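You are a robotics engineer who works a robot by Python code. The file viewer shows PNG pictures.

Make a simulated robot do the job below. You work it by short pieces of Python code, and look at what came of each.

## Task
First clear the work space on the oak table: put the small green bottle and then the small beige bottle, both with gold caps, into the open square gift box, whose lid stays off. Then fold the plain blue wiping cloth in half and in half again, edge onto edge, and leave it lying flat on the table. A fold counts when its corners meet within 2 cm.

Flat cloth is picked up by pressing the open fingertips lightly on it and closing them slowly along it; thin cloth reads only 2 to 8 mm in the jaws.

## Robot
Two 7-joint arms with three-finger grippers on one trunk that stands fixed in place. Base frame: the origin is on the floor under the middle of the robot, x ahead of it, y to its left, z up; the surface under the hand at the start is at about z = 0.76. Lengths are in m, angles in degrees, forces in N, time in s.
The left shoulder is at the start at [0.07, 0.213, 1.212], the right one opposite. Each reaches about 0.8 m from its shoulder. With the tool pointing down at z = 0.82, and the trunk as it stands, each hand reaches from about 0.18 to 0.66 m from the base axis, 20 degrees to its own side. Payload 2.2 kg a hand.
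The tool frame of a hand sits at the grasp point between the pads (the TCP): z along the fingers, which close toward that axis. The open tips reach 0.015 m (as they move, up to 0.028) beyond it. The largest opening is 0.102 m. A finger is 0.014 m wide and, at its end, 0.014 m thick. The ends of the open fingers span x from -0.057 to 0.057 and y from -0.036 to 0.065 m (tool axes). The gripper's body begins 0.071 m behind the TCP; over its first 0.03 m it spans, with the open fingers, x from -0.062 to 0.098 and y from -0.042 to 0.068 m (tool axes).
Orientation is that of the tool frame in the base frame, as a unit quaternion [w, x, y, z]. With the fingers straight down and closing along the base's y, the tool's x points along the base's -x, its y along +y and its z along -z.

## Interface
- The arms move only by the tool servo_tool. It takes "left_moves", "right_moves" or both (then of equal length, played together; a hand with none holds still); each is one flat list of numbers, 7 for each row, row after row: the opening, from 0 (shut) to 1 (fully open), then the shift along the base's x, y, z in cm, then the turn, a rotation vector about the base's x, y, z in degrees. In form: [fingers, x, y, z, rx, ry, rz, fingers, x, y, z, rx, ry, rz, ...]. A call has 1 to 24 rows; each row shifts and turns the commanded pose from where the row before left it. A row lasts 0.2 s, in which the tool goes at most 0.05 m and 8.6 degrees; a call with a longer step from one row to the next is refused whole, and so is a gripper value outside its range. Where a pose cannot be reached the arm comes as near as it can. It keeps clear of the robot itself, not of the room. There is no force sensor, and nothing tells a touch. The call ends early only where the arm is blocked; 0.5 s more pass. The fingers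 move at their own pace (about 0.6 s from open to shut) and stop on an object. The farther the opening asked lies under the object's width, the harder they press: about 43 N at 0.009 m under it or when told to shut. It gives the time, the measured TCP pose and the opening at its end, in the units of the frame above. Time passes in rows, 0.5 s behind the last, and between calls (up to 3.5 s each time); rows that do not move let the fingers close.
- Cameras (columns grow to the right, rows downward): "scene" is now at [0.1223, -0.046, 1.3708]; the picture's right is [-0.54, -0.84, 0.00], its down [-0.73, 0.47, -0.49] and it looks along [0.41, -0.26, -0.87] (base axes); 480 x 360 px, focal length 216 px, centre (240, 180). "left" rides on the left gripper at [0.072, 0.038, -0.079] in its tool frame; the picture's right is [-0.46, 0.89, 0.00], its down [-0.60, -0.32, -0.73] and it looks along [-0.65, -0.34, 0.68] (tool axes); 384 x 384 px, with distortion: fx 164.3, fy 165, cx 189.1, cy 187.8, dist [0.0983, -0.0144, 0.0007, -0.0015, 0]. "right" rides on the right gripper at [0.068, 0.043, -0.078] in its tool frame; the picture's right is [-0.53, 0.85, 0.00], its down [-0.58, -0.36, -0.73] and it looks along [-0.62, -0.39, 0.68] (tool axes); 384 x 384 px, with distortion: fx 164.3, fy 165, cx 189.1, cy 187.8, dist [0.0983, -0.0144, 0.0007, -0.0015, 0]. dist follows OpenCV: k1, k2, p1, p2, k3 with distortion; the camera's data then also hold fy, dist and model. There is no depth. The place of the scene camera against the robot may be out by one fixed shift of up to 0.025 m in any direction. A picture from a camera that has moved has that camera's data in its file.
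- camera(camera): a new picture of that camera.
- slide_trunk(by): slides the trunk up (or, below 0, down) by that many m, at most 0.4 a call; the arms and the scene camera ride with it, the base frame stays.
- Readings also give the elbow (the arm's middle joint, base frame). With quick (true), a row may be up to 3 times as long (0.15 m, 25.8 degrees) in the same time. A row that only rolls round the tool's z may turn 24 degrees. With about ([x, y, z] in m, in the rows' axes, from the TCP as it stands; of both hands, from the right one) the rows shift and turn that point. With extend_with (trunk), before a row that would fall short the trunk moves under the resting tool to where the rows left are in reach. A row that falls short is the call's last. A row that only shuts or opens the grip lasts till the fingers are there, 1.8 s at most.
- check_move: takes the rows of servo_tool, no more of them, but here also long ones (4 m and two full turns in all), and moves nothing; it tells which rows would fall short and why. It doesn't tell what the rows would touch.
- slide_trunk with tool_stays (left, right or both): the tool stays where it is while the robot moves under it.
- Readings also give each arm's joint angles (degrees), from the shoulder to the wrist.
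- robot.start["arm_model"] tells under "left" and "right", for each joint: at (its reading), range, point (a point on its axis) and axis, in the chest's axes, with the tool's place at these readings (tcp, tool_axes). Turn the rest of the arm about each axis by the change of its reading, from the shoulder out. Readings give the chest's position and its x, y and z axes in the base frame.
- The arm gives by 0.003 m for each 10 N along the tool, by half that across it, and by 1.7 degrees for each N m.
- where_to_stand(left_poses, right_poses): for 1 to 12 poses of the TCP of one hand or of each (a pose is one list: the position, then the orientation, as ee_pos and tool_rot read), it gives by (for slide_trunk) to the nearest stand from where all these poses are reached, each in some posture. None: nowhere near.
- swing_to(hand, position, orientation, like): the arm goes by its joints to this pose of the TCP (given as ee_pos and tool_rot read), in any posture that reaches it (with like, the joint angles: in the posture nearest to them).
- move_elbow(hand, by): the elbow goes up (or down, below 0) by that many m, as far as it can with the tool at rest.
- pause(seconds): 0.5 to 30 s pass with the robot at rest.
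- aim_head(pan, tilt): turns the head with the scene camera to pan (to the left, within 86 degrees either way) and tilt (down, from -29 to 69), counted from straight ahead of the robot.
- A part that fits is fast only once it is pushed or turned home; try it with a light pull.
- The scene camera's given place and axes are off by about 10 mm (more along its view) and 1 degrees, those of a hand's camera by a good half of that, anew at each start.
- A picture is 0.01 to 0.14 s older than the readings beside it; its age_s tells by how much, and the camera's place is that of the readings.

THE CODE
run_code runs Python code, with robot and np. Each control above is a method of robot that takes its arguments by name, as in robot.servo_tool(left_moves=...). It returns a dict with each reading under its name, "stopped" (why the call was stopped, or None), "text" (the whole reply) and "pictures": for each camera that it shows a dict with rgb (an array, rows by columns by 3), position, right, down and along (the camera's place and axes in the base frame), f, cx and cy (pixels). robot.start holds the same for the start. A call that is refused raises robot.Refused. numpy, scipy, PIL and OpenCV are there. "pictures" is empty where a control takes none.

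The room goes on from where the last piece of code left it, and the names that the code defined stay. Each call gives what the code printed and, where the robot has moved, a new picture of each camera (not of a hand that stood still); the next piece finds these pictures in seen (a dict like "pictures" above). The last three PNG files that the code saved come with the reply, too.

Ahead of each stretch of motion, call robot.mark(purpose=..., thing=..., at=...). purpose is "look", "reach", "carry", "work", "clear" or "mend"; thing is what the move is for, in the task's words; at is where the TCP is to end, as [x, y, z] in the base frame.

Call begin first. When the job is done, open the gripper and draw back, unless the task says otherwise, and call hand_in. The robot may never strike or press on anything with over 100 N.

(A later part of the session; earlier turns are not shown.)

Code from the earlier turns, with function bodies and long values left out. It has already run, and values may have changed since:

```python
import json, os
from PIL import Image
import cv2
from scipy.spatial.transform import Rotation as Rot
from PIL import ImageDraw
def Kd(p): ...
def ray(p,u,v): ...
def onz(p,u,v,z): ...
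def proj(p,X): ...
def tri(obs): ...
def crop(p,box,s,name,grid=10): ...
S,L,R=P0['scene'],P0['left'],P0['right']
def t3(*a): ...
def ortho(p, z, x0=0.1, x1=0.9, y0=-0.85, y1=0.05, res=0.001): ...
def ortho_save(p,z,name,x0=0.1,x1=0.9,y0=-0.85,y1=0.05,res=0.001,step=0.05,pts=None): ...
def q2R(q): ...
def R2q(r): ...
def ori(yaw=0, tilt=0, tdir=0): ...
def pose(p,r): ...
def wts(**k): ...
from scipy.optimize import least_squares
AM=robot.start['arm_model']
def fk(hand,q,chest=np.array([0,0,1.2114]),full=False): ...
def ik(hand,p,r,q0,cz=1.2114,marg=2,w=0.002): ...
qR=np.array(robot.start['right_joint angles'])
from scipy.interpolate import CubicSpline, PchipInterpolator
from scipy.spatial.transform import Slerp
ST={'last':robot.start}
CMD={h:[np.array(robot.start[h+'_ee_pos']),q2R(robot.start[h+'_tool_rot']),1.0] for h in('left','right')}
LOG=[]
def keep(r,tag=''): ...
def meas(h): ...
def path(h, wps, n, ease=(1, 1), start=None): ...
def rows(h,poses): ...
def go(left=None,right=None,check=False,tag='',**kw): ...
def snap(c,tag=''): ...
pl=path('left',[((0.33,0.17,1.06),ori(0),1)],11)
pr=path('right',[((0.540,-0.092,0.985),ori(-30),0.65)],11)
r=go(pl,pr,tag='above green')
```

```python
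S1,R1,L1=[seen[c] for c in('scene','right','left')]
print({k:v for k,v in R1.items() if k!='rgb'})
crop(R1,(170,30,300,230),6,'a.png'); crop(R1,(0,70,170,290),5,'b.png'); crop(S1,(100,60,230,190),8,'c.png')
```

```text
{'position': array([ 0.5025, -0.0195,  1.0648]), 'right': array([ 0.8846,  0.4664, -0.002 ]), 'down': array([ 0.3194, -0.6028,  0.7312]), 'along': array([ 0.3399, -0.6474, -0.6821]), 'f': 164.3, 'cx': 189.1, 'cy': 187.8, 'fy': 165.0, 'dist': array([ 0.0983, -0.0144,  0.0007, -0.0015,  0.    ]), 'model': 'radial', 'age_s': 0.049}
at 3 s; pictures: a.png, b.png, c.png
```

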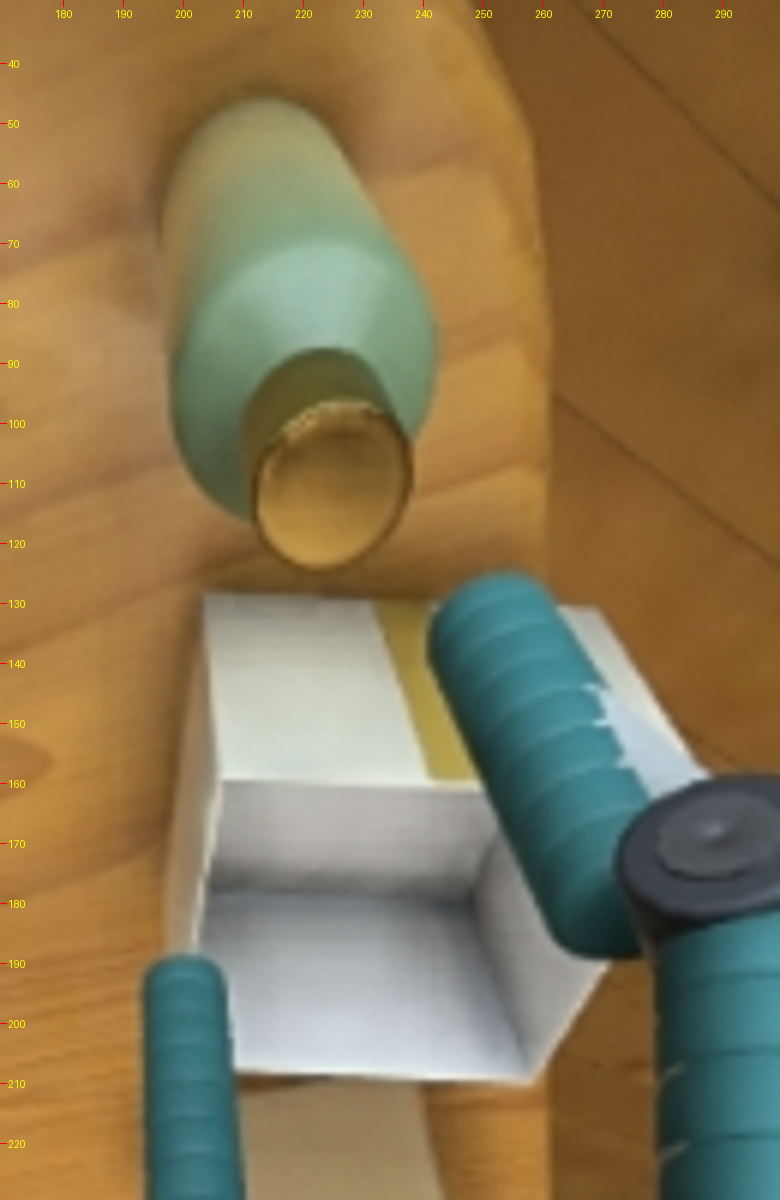

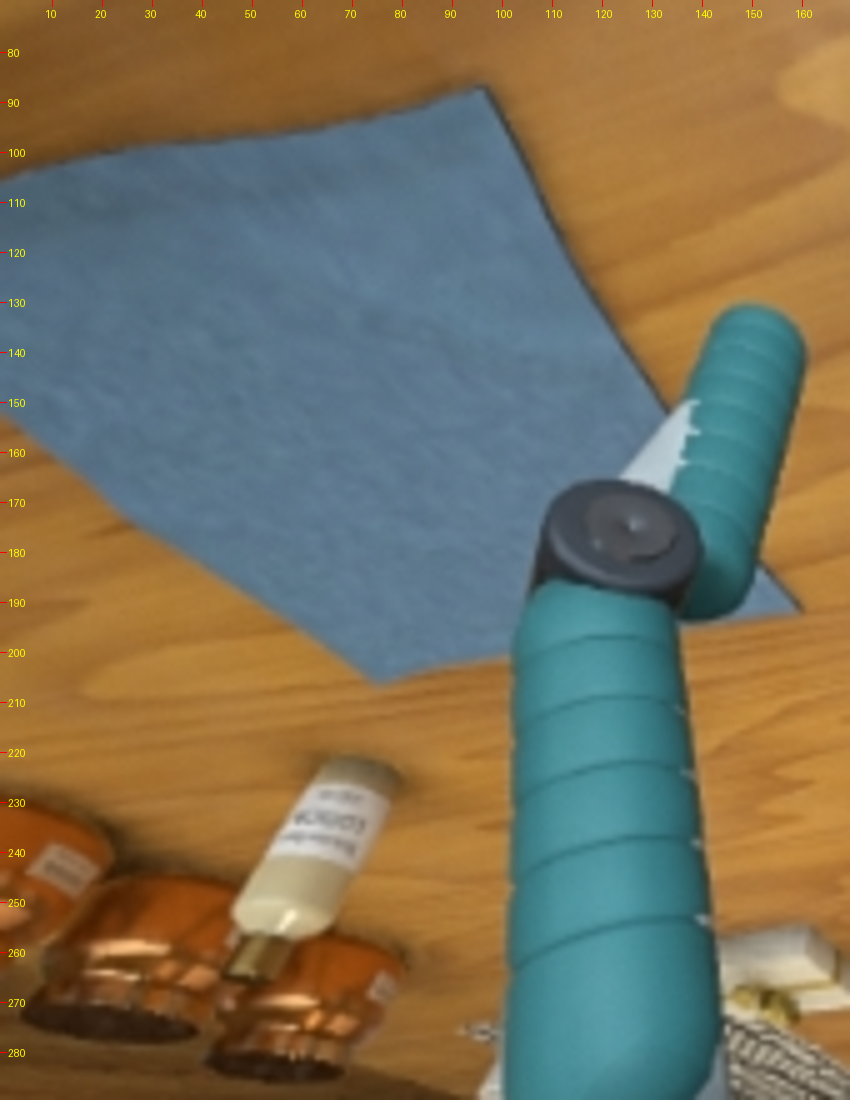

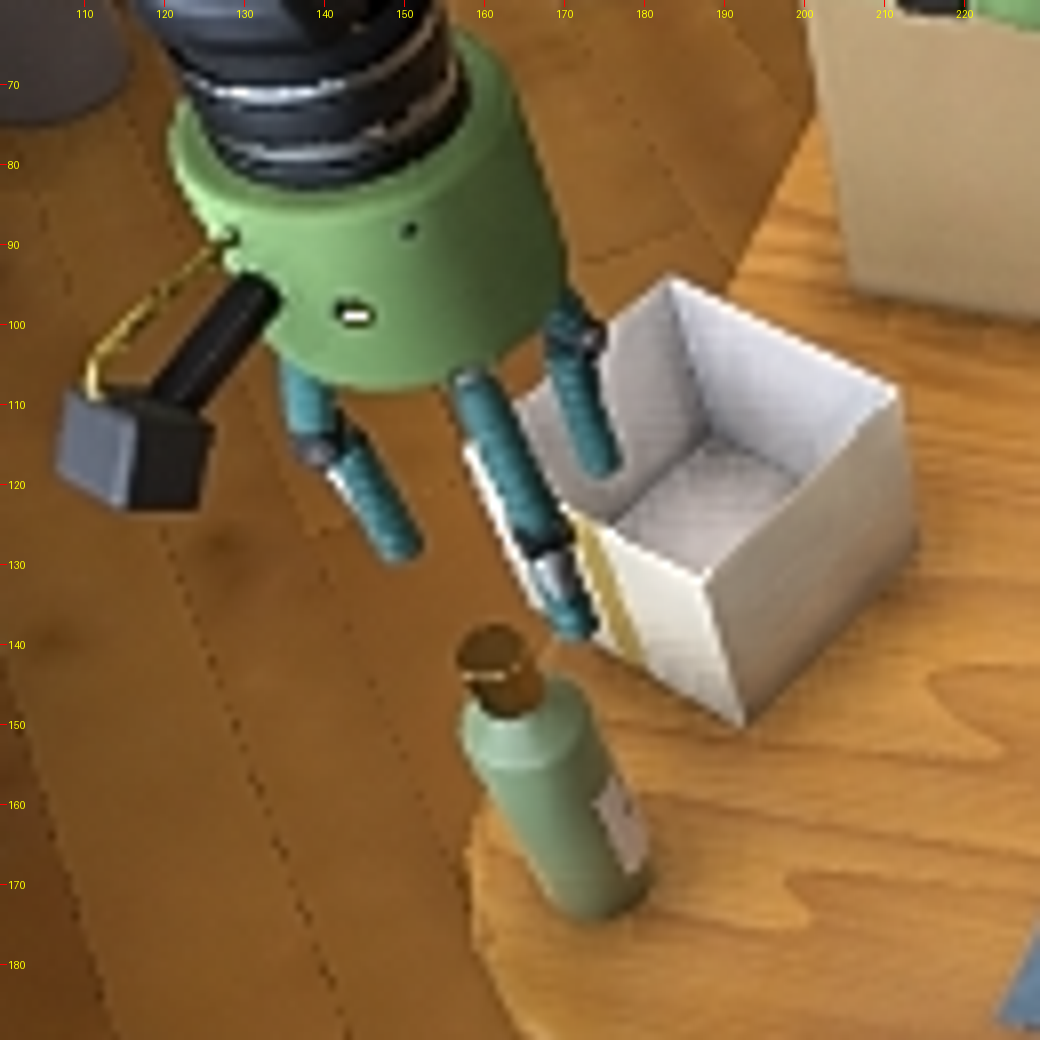

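```python
def tiles(items,name,half=14,s=10,cols=4):
    W=2*half*s; n=len(items); rws=(n+cols-1)//cols
    out=Image.new('RGB',(W*cols,W*rws))
    for i,it in enumerate(items):
        p,u,v=it[:3]
        M=np.array([[1/s,0,u-half+0.5/s],[0,1/s,v-half+0.5/s]])
        im=Image.fromarray(cv2.warpAffine(p['rgb'],M,(W,W),flags=cv2.INTER_CUBIC|cv2.WARP_INVERSE_MAP))
        d=ImageDraw.Draw(im); c=W/2
        d.line([c-6,c,c+6,c],fill='red'); d.line([c,c-6,c,c+6],fill='red')
        if len(it)>3: rr=it[3]*s; d.ellipse([c-rr,c-rr,c+rr,c+rr],outline='red')
        d.text((3,3),f'{i}: {u:.1f},{v:.1f}',fill='yellow'); d.rectangle([0,0,W-1,W-1],outline='black')
        out.paste(im,((i%cols)*W,(i//cols)*W))
    out.save(name)
tiles([(S,245,128),(S,314.3,144),(S,224,186.7),(S,305.5,208),(L,132.5,145),(L,34,114),(L,142.7,49),(R,240.4,147),(R,157.7,126),(R,307.4,32.7),(R1,96.3,86.5),(R1,160.3,191.5),(R1,75.5,206.5),(S,161.3,140.7),(R1,224.7,110.3),(S,355.7,104.3)],'a.png')
tiles([(R,119,138,12),(R,287,130,13),(R,201,215,6.5),(R1,150,140,10),(R1,252,136,11),(R1,200,195,6.5),(L,104,143,11.5),(L,260,148,11),(L,182.5,220,6),(S,308.3,93.5,3.5),(S,364.5,92,3.8),(S,111,79,4.3),(S,176,78,4.3),(S,152,47,3.8),(S1,149.3,127,3),(S1,171.3,137,3),(S1,174.7,116.5,2.7)],'b.png',half=18,s=8)
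crop(L1,(90,160,190,300),8,'c.png')
```

```text
at 3 s; pictures: a.png, b.png, c.png
```

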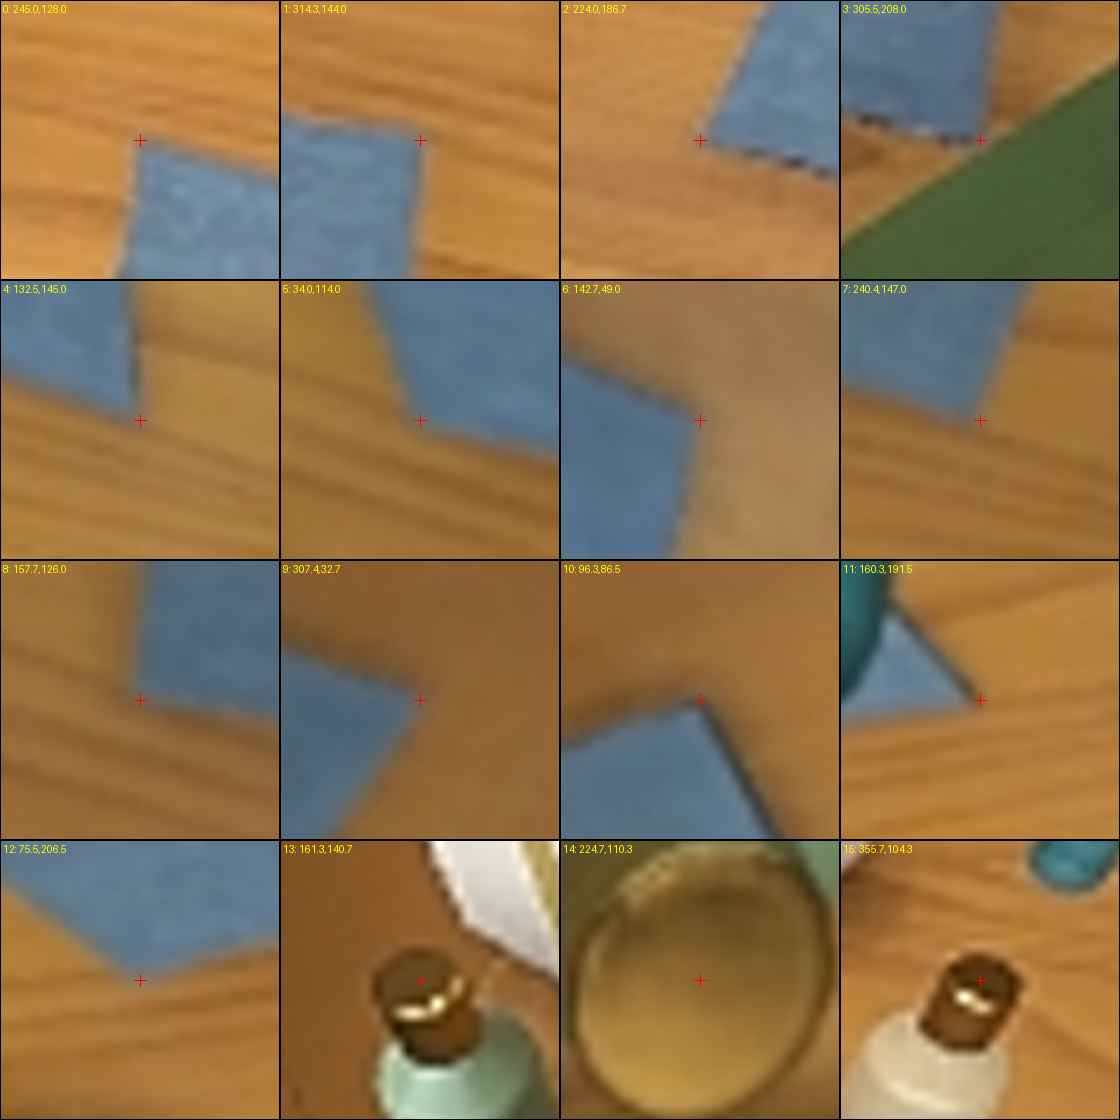

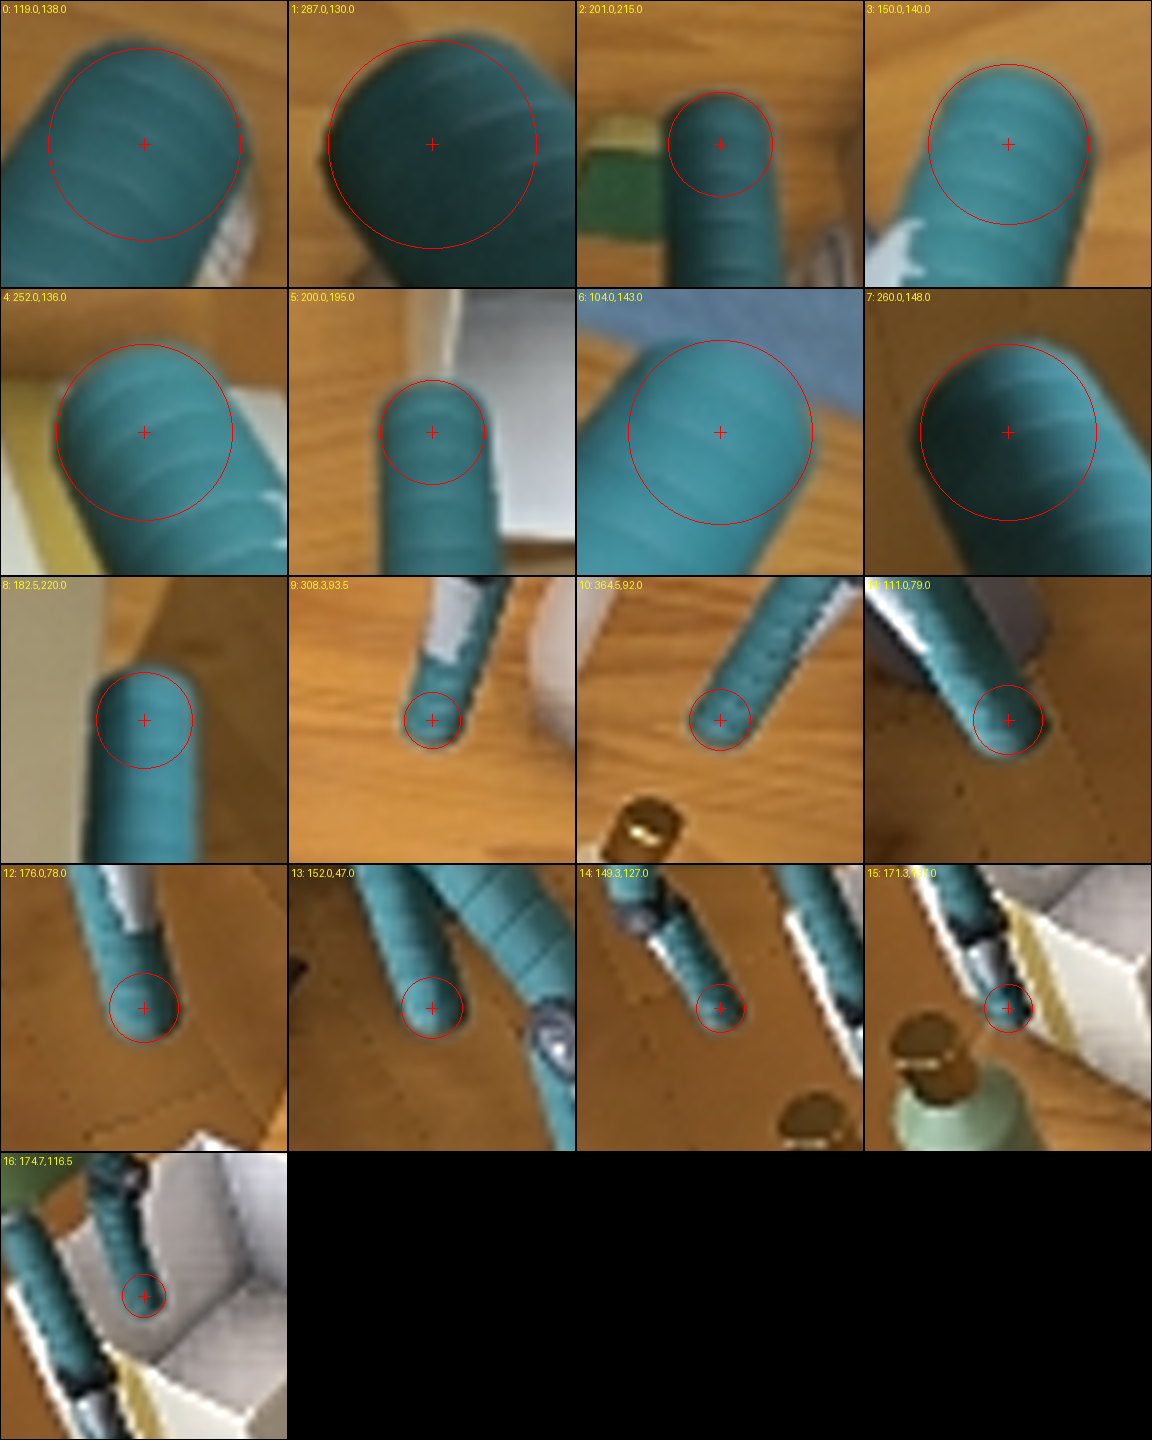

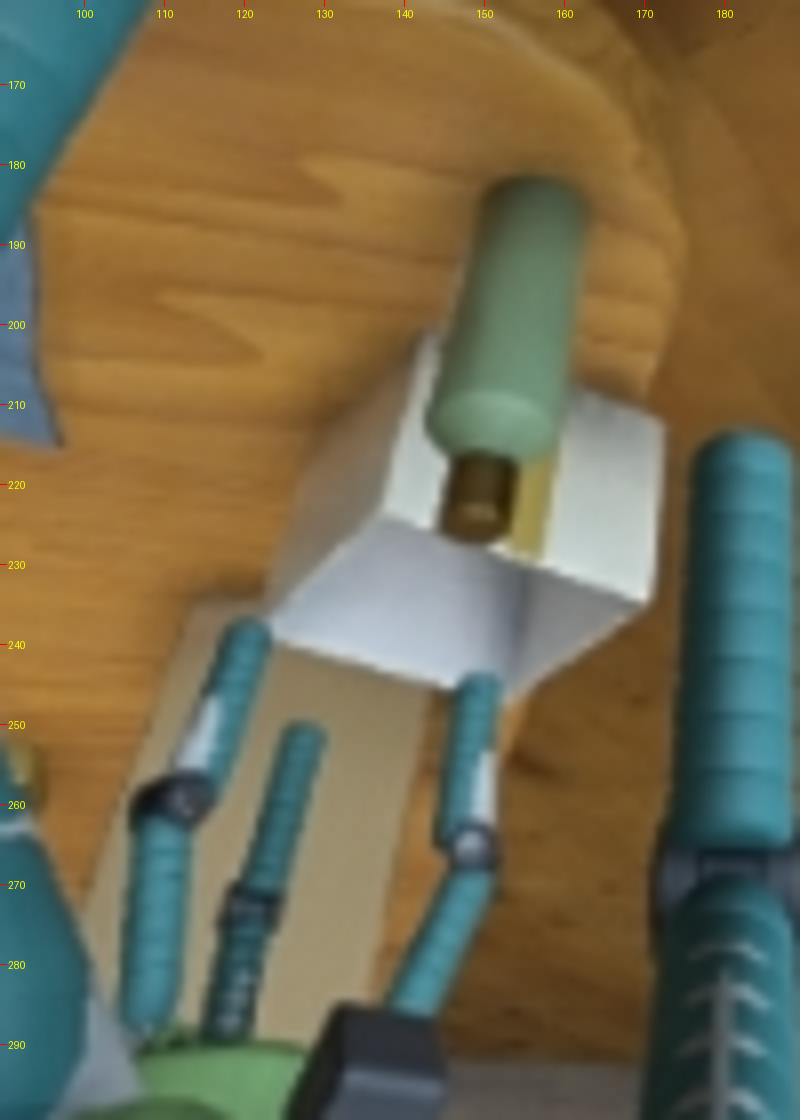

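```python
def corr(p,d):
    B=np.stack([p['right'],p['down'],p['along']],1)
    U,_,Vt=np.linalg.svd(B); B=U@Vt
    B2=B@Rot.from_rotvec(d[3:]).as_matrix(); q=dict(p)
    q['position']=np.array(p['position'])+B@d[:3]; q['right'],q['down'],q['along']=B2.T
    return q
def fproj(p,X):
    X=np.atleast_2d(X)-p['position']; z=X@p['along']; a=X@p['right']/z; b=X@p['down']/z
    K,d=Kd(p); r2=a*a+b*b; k=1+d[0]*r2+d[1]*r2*r2
    return np.stack([K[0,0]*(a*k+2*d[2]*a*b+d[3]*(r2+2*a*a))+K[0,2],K[1,1]*(b*k+d[2]*(r2+2*b*b)+2*d[3]*a*b)+K[1,2]],1)
V={'S':('scene',S,robot.start),'L':('left',L,robot.start),'R':('right',R,robot.start),'S1':('scene',S1,r),'L1':('left',L1,r),'R1':('right',R1,r)}
OB={'cB':[('S',245,127.8),('L',132.5,145),('R',239.8,147.2),('R1',160.3,191.7),('L1',97.3,215.5)],
'cC':[('S',314.7,144),('L',34,114.5),('R',157.2,126),('R1',75.2,206.7)],
'cA':[('S',224,186.7),('L',142.6,48.7),('R',307.6,32.5),('R1',96.3,86.2)],
'gcap':[('S',161.3,140.9),('L',217,115.4),('R1',224.7,110.2),('L1',148.7,224.5)],
'bcap':[('S',355.9,104.3),('R1',48.3,264.7)],
'bx0t':[('S',187.5,131.7),('L',189.6,135.8),('R1',206,159.2),('L1',137.3,223.7)],
'bx0b':[('S',192.3,150.4),('L',190,119),('R',323.4,110),('R1',203.5,128.3),('L1',142.7,200.5)],
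'bx1t':[('S',157.3,115.4),('L',223.3,159.8),('L1',170.7,234.7)],
'bx1b':[('S',165.8,135),('L',219.2,142),('R1',269,130.7),('L1',172.5,212.5)],
'bx2t':[('S',183.2,93.5),('L',195.8,183.7),('R1',258,210)],
'bx3t':[('S',211.8,108.3),('L',163.7,165.6)],
'bx3b':[('S',214.5,127)],
'bag0b':[('S',238,101),('L',146.3,177.7),('R',239,181.7),('L1',113.5,235)],
'bag0t':[('S',237.7,21),('L',127.7,247.3),('R',261.3,260)],
}
# fingertips: view, hand, finger (0:+y, 1:+x-y, 2:-x-y), u, v
FT=[('R','right',1,119,137.6),('R','right',0,287,129.8),('R','right',2,201,215),('R1','right',1,150.3,140.5),('R1','right',0,252.3,135.8),('R1','right',2,200,195),
('L','left',1,103.8,143),('L','left',0,260,147.8),('L','left',2,182.3,219.7),('S','right',0,308.3,93.5),('S','right',1,364.5,92),('S','left',0,110.8,79.3),('S','left',1,176,78),('S','left',2,152,47),
('S1','right',0,149.3,127),('S1','right',1,171.3,137),('S1','right',2,174.7,116.5),('L1','right',1,120.3,239.7),('L1','right',2,127.5,252.2),('L1','right',0,149.3,246.2)]
FA=np.radians([90,-30,210])
ZC={'cA':0.002,'cB':0.002,'cC':0.002,'bx0b':0,'bx1b':0,'bx3b':0,'bag0b':0}
VERT=[('bx0t','bx0b'),('bx1t','bx1b'),('bx3t','bx3b'),('bag0t','bag0b')]
SAMEZ=[('bx0t','bx1t'),('bx0t','bx2t'),('bx0t','bx3t')]
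def BA(verbose=True):
    names=list(OB); X0=[]
    for n in names:
        o=OB[n]; X0.append(tri([(V[v][1],a,b) for v,a,b in o])[0] if len(o)>1 else onz(V[o[0][0]][1],o[0][1],o[0][2],0.77))
    ops=sorted({round(V[v][2][h+'_opening'],3) for v,h,*_ in FT})
    x0=np.r_[np.zeros(18),0.77,0.007,np.full(len(ops),0.012),np.ravel(X0)]
    ci={'scene':0,'left':6,'right':12}
    def un(x):
        return {v:corr(V[v][1],x[ci[V[v][0]]:ci[V[v][0]]+6]) for v in V},dict(zip(names,x[20+len(ops):].reshape(-1,3)))
    def f(x,rep=False):
        C,X=un(x); res=[]
        for n in names:
            for v,a,b in OB[n]:
                e=fproj(C[v],X[n])[0]-(a,b); res+=list(e/0.5)
                if rep and np.abs(e).max()>0.9: print(n,v,e)
        for v,h,k,a,b in FT:
            rd=V[v][2]; op=rd[h+'_opening']; rho=op/2+x[19]; z=x[20+ops.index(round(op,3))]
            Pw=np.array(rd[h+'_ee_pos'])+q2R(rd[h+'_tool_rot']).apply([rho*np.cos(FA[k]),rho*np.sin(FA[k]),z])
            e=fproj(C[v],Pw)[0]-(a,b); res+=list(e/0.8)
            if rep and np.abs(e).max()>1.2: print('tip',v,h,k,e)
        for n,dz in ZC.items():
            if n in X: res.append((X[n][2]-x[18]-dz)/0.001)
        for a,b in VERT: res+=list((X[a]-X[b])[:2]/0.001)
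        for a,b in SAMEZ: res.append((X[a]-X[b])[2]/0.001)
        res+=list(x[0:3]/0.015)+list(x[3:6]/0.015)
        for i in(6,12): res+=list(x[i:i+3]/0.005)+list(x[i+3:i+6]/0.01)
        res.append((x[19]-0.007)/0.001)
        return np.array(res)
    s=least_squares(f,x0,loss='soft_l1',x_scale=0.01); f(s.x,verbose)
    C,X=un(s.x); D={c:s.x[i:i+6] for c,i in ci.items()}
    cov=np.linalg.inv(s.jac.T@s.jac); sd=np.sqrt(np.diag(cov))
    if verbose:
        print('cost',s.cost,len(s.fun),'table',s.x[18],'+-',sd[18],'r',s.x[19],dict(zip(ops,s.x[20:20+len(ops)].round(4))))
        for c in D: print(c,(D[c][:3]*1000).round(1),np.degrees(D[c][3:]).round(2))
        for n in X:
            if not n.startswith('_'): print(n,X[n])
    return D,X,s.x[18]
DC,XP,ZT=BA()
```

```text
tip R1 right 0 [-2.3245  0.9162]
tip S left 2 [ 0.2014 -1.246 ]
cost 22.62223305726001 173 table 0.7550599777633931 +- 0.004519165330228551 r 0.007822799760593819 {0.064: np.float64(0.0274), 0.1: np.float64(0.0144)}
scene [  8.1   1.6 -15. ] [-0.86 -0.1  -0.31]
left [ 4.5 -3.7 -6.8] [0.54 0.07 0.41]
right [-7.4 -0.5  1.2] [ 0.33 -0.5   0.15]
cB [ 0.5797 -0.3653  0.7566]
cC [ 0.3823 -0.5404  0.7572]
cA [ 0.405  -0.1728  0.757 ]
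gcap [ 0.5559 -0.0669  0.8997]
bcap [ 0.3772 -0.6631  0.881 ]
bx0t [ 0.5921 -0.1525  0.8515]
bx0b [ 0.5921 -0.1513  0.7551]
bx1t [ 0.7094 -0.0987  0.8516]
bx1b [ 0.7091 -0.0985  0.7548]
bx2t [ 0.7618 -0.2174  0.8513]
bx3t [ 0.6437 -0.2704  0.8513]
bx3b [ 0.644  -0.2703  0.7553]
bag0b [ 0.722  -0.4235  0.7554]
bag0t [ 0.7219 -0.4239  1.0469]
at 3 s; pictures: none, as the robot has not moved
```

```python
def C(c,p): return corr(p,DC[c])
def circ(c,rad,n=48): 
    a=np.linspace(0,2*np.pi,n); return np.array(c)+rad*np.stack([np.cos(a),np.sin(a),0*a],1)
def over(c,p,lines,box,s,name=None):
    im=crop(p,box,s,'tmp.png'); os.remove('tmp.png'); d=ImageDraw.Draw(im); q=C(c,p)
    for ln in lines:
        uv=(fproj(q,np.array(ln,float))-box[:2]+0.5)*s
        if len(uv)==1: d.ellipse([uv[0,0]-3,uv[0,1]-3,uv[0,0]+3,uv[0,1]+3],outline='red')
        else: d.line([tuple(x) for x in uv],fill='red')
    if name: im.save(name)
    return im
g=XP['gcap']
bl=[circ(g,0.0125),circ(g-[0,0,0.021],0.0125),circ(g-[0,0,0.035],0.0235),circ([g[0],g[1],ZT],0.0235)]
over('right',R1,bl,(180,30,270,135),9,'a.png');over('left',L1,bl,(125,170,180,240),12,'b.png');over('scene',S,bl,(145,130,195,185),14,'c.png')
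```

```text
at 3 s; pictures: a.png, b.png, c.png
```

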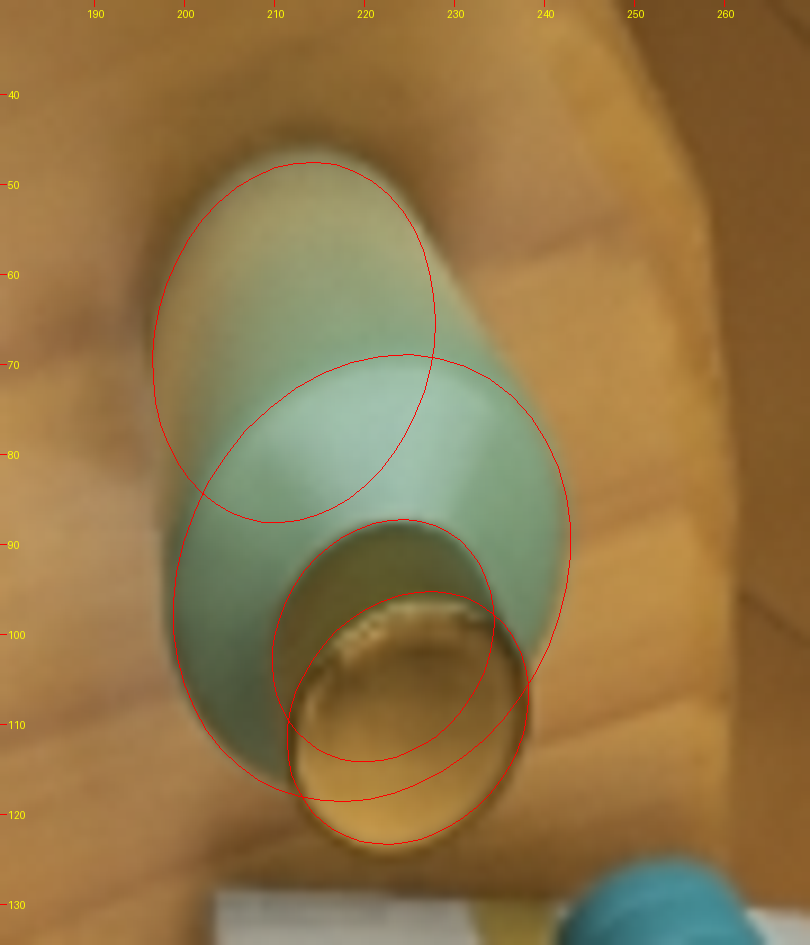

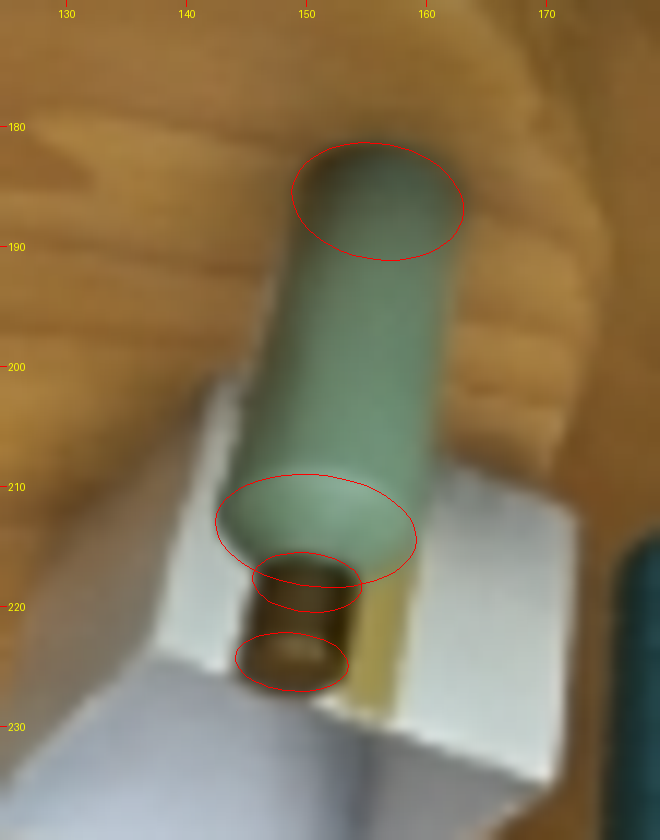

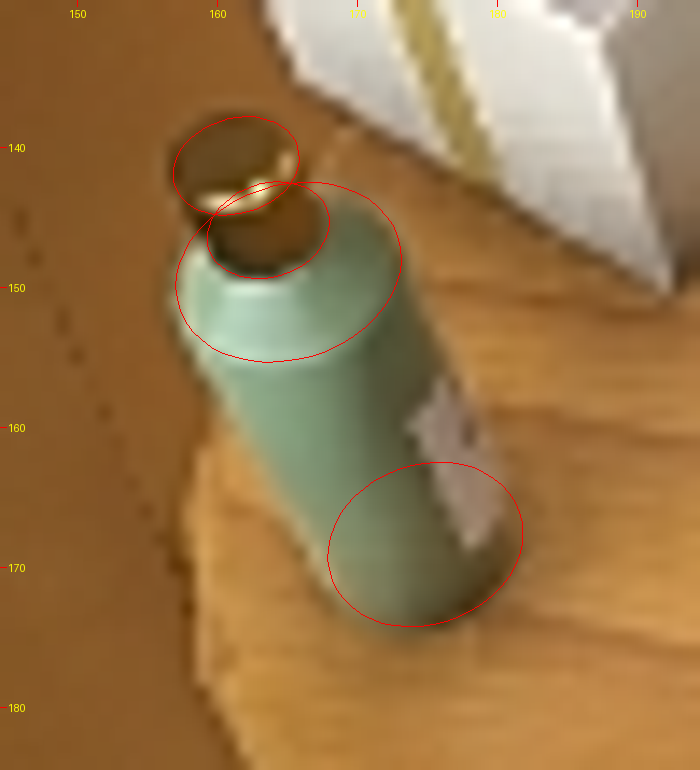

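```python
gp=np.array([g[0]-0.0005,g[1],0.910])
robot.mark(purpose='reach',thing='small green bottle',at=list(gp))
pr=path('right',[(gp+[-0.002,-0.003,0.04],ori(-30),0.6),(gp,ori(-30),0.5)],5)
pr+=[(gp,ori(-30),0.36),(gp,ori(-30),0.16)]
r=go(right=pr,tag='grip green')
```

```text
right pos [ 0.5543 -0.0671  0.9115] err mm [-1.1 -0.2  1.5] rot err [0.  0.1 0.1] open 0.0216 q [76.0, 15.5, -83.3, 67.4, -103.5, 87.6, -98.8]
stopped None t 5.5 chest [-0.0002, -0.0008, 1.2119]
at 5 s; pictures: scene, right
```

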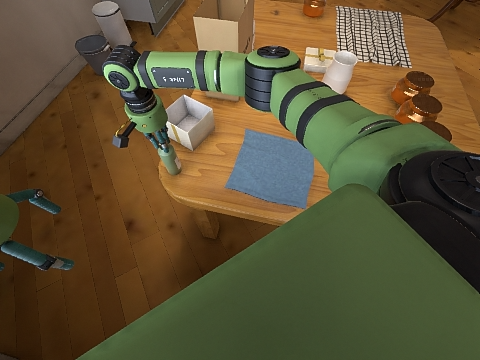

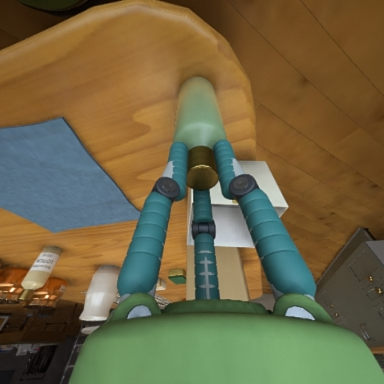

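```python
R2=seen['right'];S2=seen['scene'];r2=r;L2=snap('left')
over('right',R2,bl,(140,65,270,250),6,'a.png');over('left',L2,bl,(115,170,185,270),10,'b.png')
bc=np.array([0.6768,-0.1846]);bu=np.array([0.911,0.412]);bv=np.array([0.412,-0.911])
def place_pose(xy,Lb,tilt,yaw,zb,tdir=0):
    Rr=ori(yaw,tilt,tdir); return np.array([xy[0],xy[1],zb])-Rr.apply([0,0,Lb]),Rr
Lg=0.9115-ZT
for tilt in (0,2,4):
    xy=bc-(0.029-0.0012*tilt)*bu-0.028*bv
    pp,Rp=place_pose(xy,Lg,tilt,-30,ZT+0.003)
    up=pp+[0,0,0.115]
    pr=path('right',[(gp+[0,0,0.06],ori(-30),0.16),(gp+[0.012,-0.015,0.113],ori(-30),0.16),(up+[-0.008,0.01,0],Rp,0.16),(pp+[0,0,0.085],Rp,0.16),(pp,Rp,0.16)],16)
    print(tilt,xy,pp); go(right=pr,check=True); print(ik('right',pp,Rp,np.array(r['right_joint angles'])))
```

```text
0 [ 0.6388 -0.171 ] [ 0.6388 -0.171   0.9145]
right_moves 16 max step 2.88 0.0
every row is in reach
(array([  79.5803,    9.2993,  -81.1921,   28.4592, -101.1389,   84.3079,
       -131.078 ]), np.float64(3.128897918942084e-05), np.float64(0.009481655704556516))
2 [ 0.641  -0.1701] [ 0.6356 -0.1701  0.9144]
right_moves 16 max step 2.86 0.48
every row is in reach
(array([  78.7808,   14.1561,  -81.5997,   39.0338, -102.0487,   83.2416,
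       -125.3518]), np.float64(1.4303226959034e-05), np.float64(0.004327628723581265))
4 [ 0.6432 -0.1691] [ 0.6323 -0.1691  0.9141]
right_moves 16 max step 2.85 0.98
every row is in reach
(array([  78.1803,   17.5605,  -81.9407,   46.5609, -103.1709,   81.9508,
       -121.1351]), np.float64(8.430782048873011e-06), np.float64(0.002529400911463558))
at 5 s; pictures: scene, a.png, b.png
```

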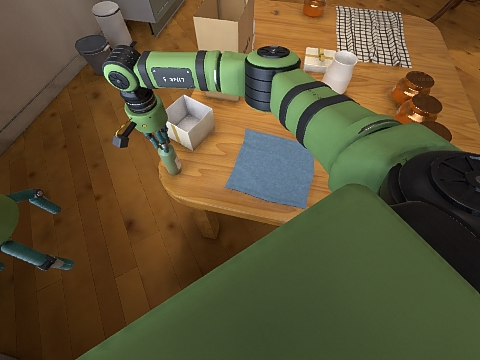

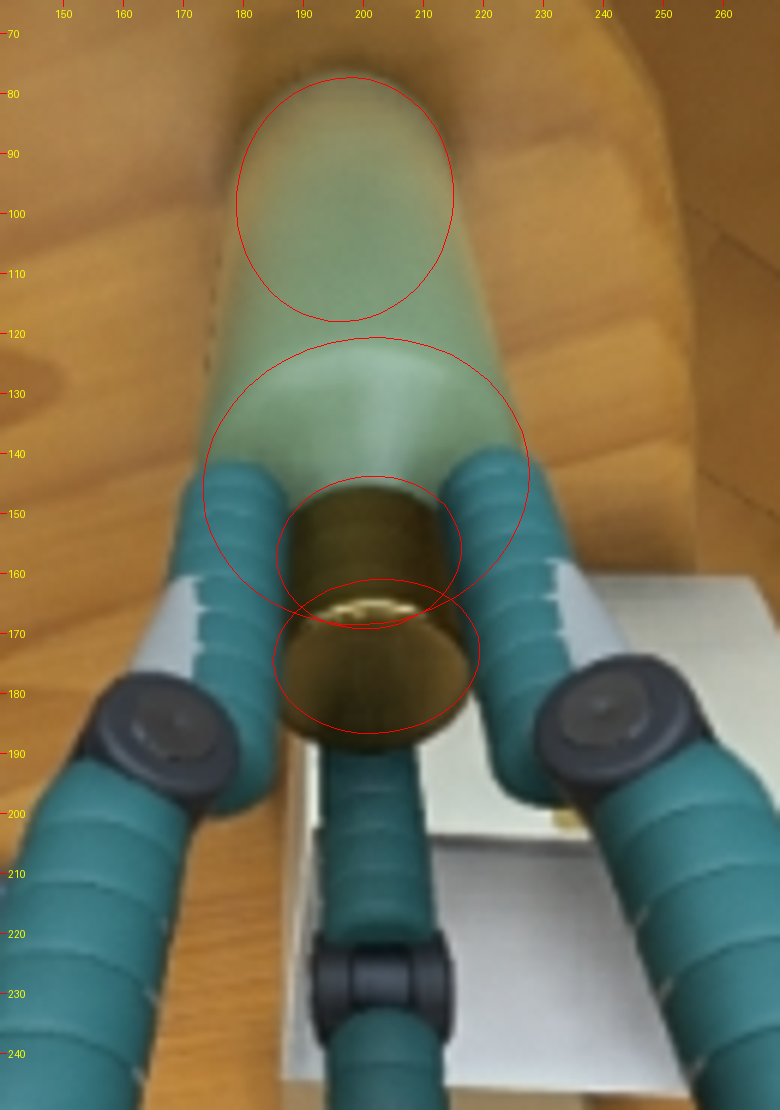

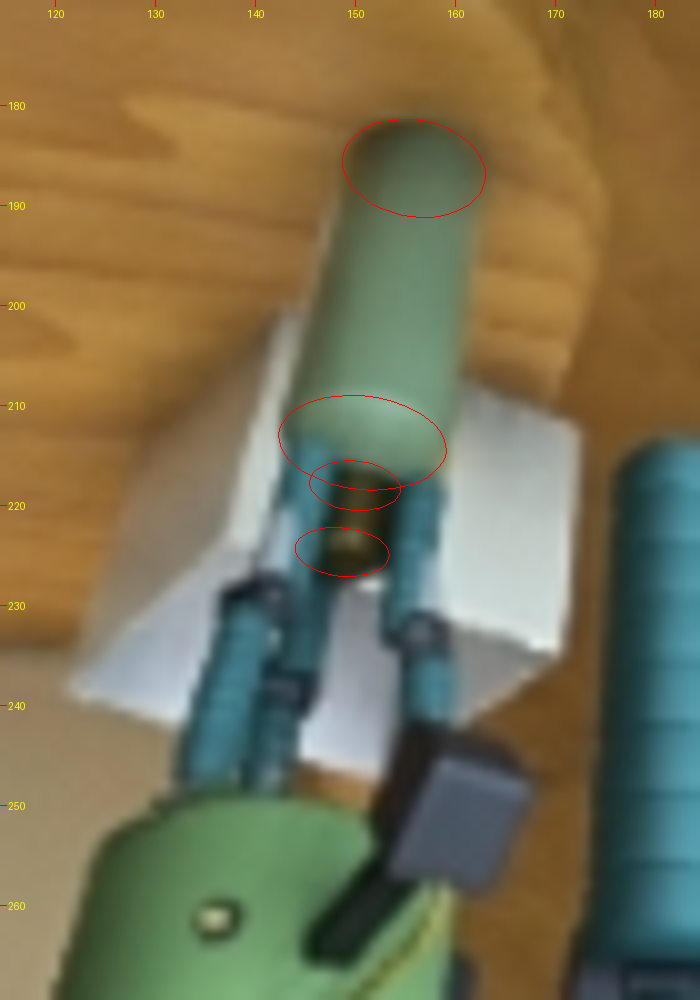

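```python
xy=bc-0.0255*bu-0.027*bv
pp,Rp=place_pose(xy,Lg,2,-30,ZT+0.003)
robot.mark(purpose='carry',thing='small green bottle',at=list(pp))
pr=path('right',[(gp+[0,0,0.06],ori(-30),0.16),(gp+[0.014,-0.018,0.116],ori(-30),0.16),(pp+[-0.014,0.018,0.118],Rp,0.16),(pp+[0,0,0.108],Rp,0.16)],10)
r=go(right=pr,tag='green over box')
R3=snap('right');L3=snap('left');S3=snap('scene');r3=r
tp,tr=meas('right')
def held(tp,tr,Lb,rad):
    a=np.linspace(0,2*np.pi,48); return tp+tr.apply(np.stack([rad*np.cos(a),rad*np.sin(a),0*a+Lb],1))
rim=[XP[k] for k in('bx0t','bx1t','bx2t','bx3t','bx0t')]
rimd=np.concatenate([np.linspace(rim[i],rim[i+1],10) for i in range(4)])
ln=[rimd,held(tp,tr,Lg,0.024)]
over('right',R3,ln,(140,40,290,200),6,'a.png');over('left',L3,ln,(105,190,185,290),10,'b.png');over('scene',S3,ln,(140,60,230,160),10,'c.png')
```

```text
right pos [ 0.6371 -0.1726  1.022 ] err mm [ 0.1 -2.1 -0.4] rot err [ 0.1  0.1 -0. ] open 0.0216 q [88.9, 15.7, -79.7, 42.4, -99.0, 94.1, -124.0]
stopped None t 8.0 chest [0.0001, -0.0009, 1.2119]
at 8 s; pictures: scene, right, a.png, b.png, c.png
```

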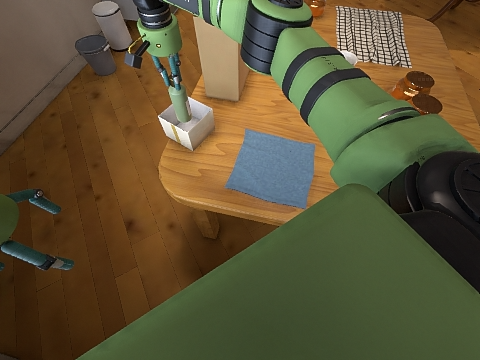

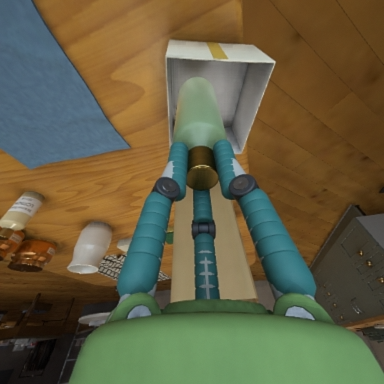

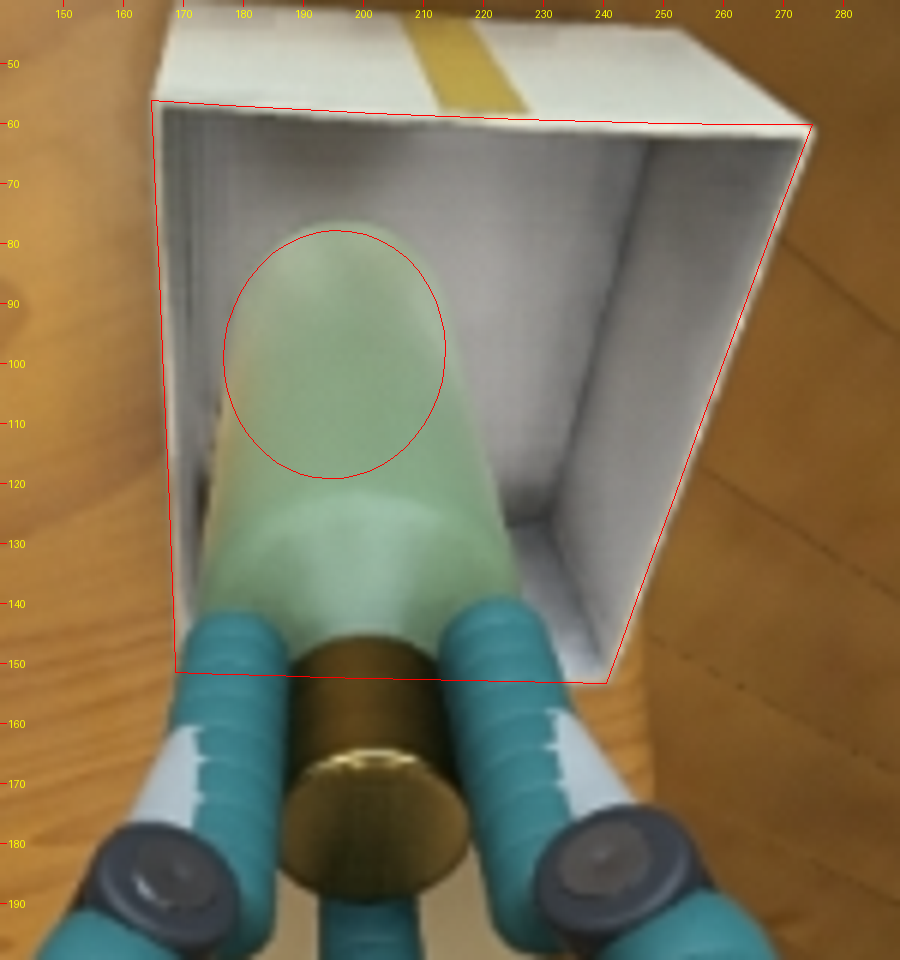

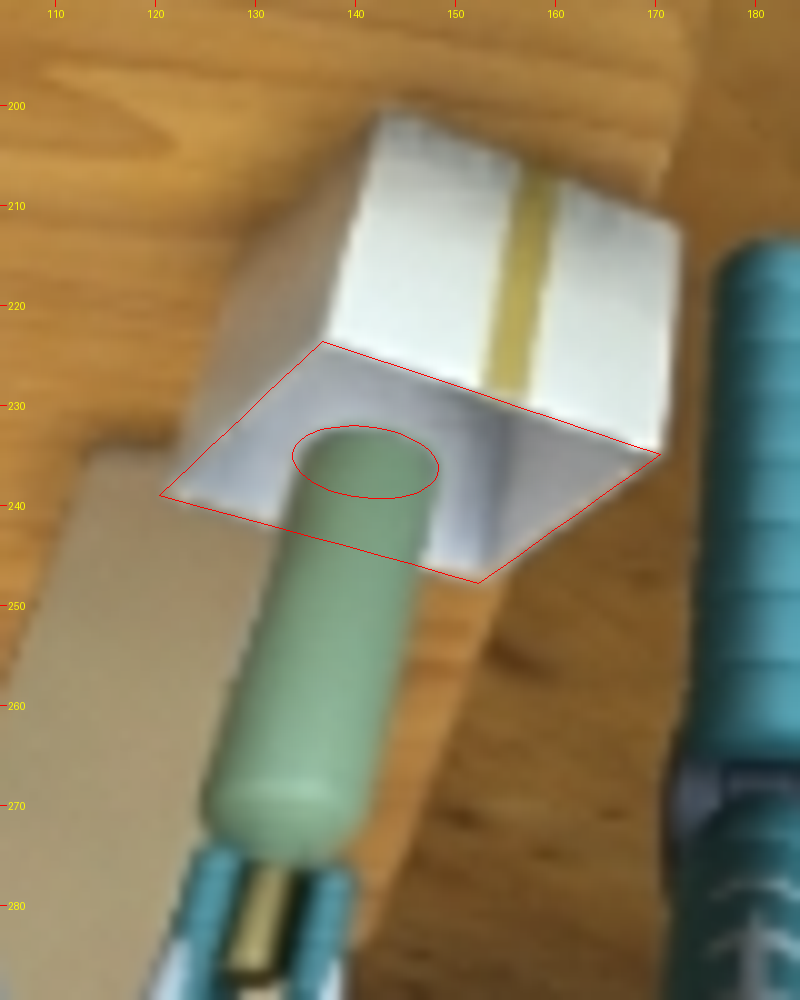

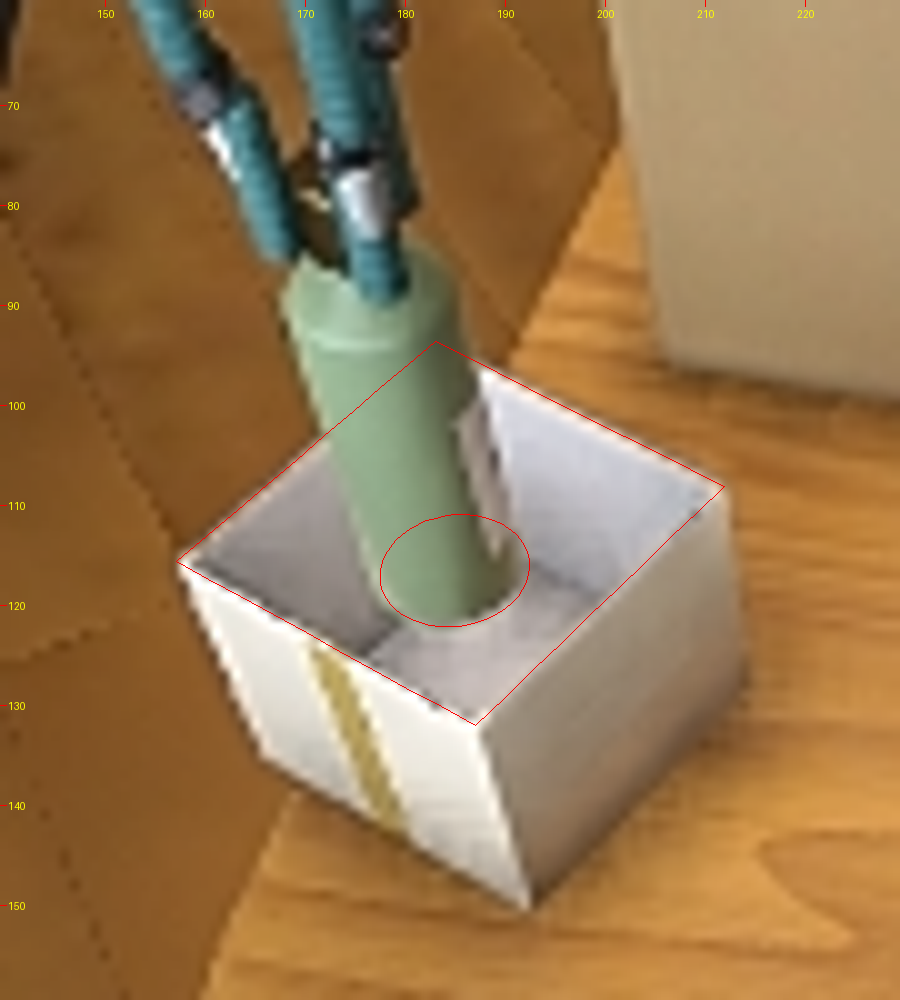

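```python
pp2=pp+[-0.001,0.003,-0.0005]
pr=path('right',[(pp2+[0,0,0.07],Rp,0.16),(pp2+[0,0,0.006],Rp,0.16)],6)+[(pp2,Rp,0.16)]
r=go(right=pr,tag='green down')
R4=snap('right');L4=snap('left');r4=r
tp,tr=meas('right');ln=[rimd,held(tp,tr,Lg,0.024)]
over('right',R4,ln,(120,40,330,240),5,'a.png');over('left',L4,ln,(105,190,185,290),10,'b.png')
```

```text
right pos [ 0.6365 -0.1687  0.9163] err mm [ 0.5 -1.2  2.4] rot err [ 0.1  0.1 -0. ] open 0.0216 q [79.1, 13.4, -82.3, 38.0, -101.4, 83.1, -125.7]
stopped None t 9.9 chest [-0.0007, 0.0002, 1.2125]
at 10 s; pictures: scene, right, a.png, b.png
```

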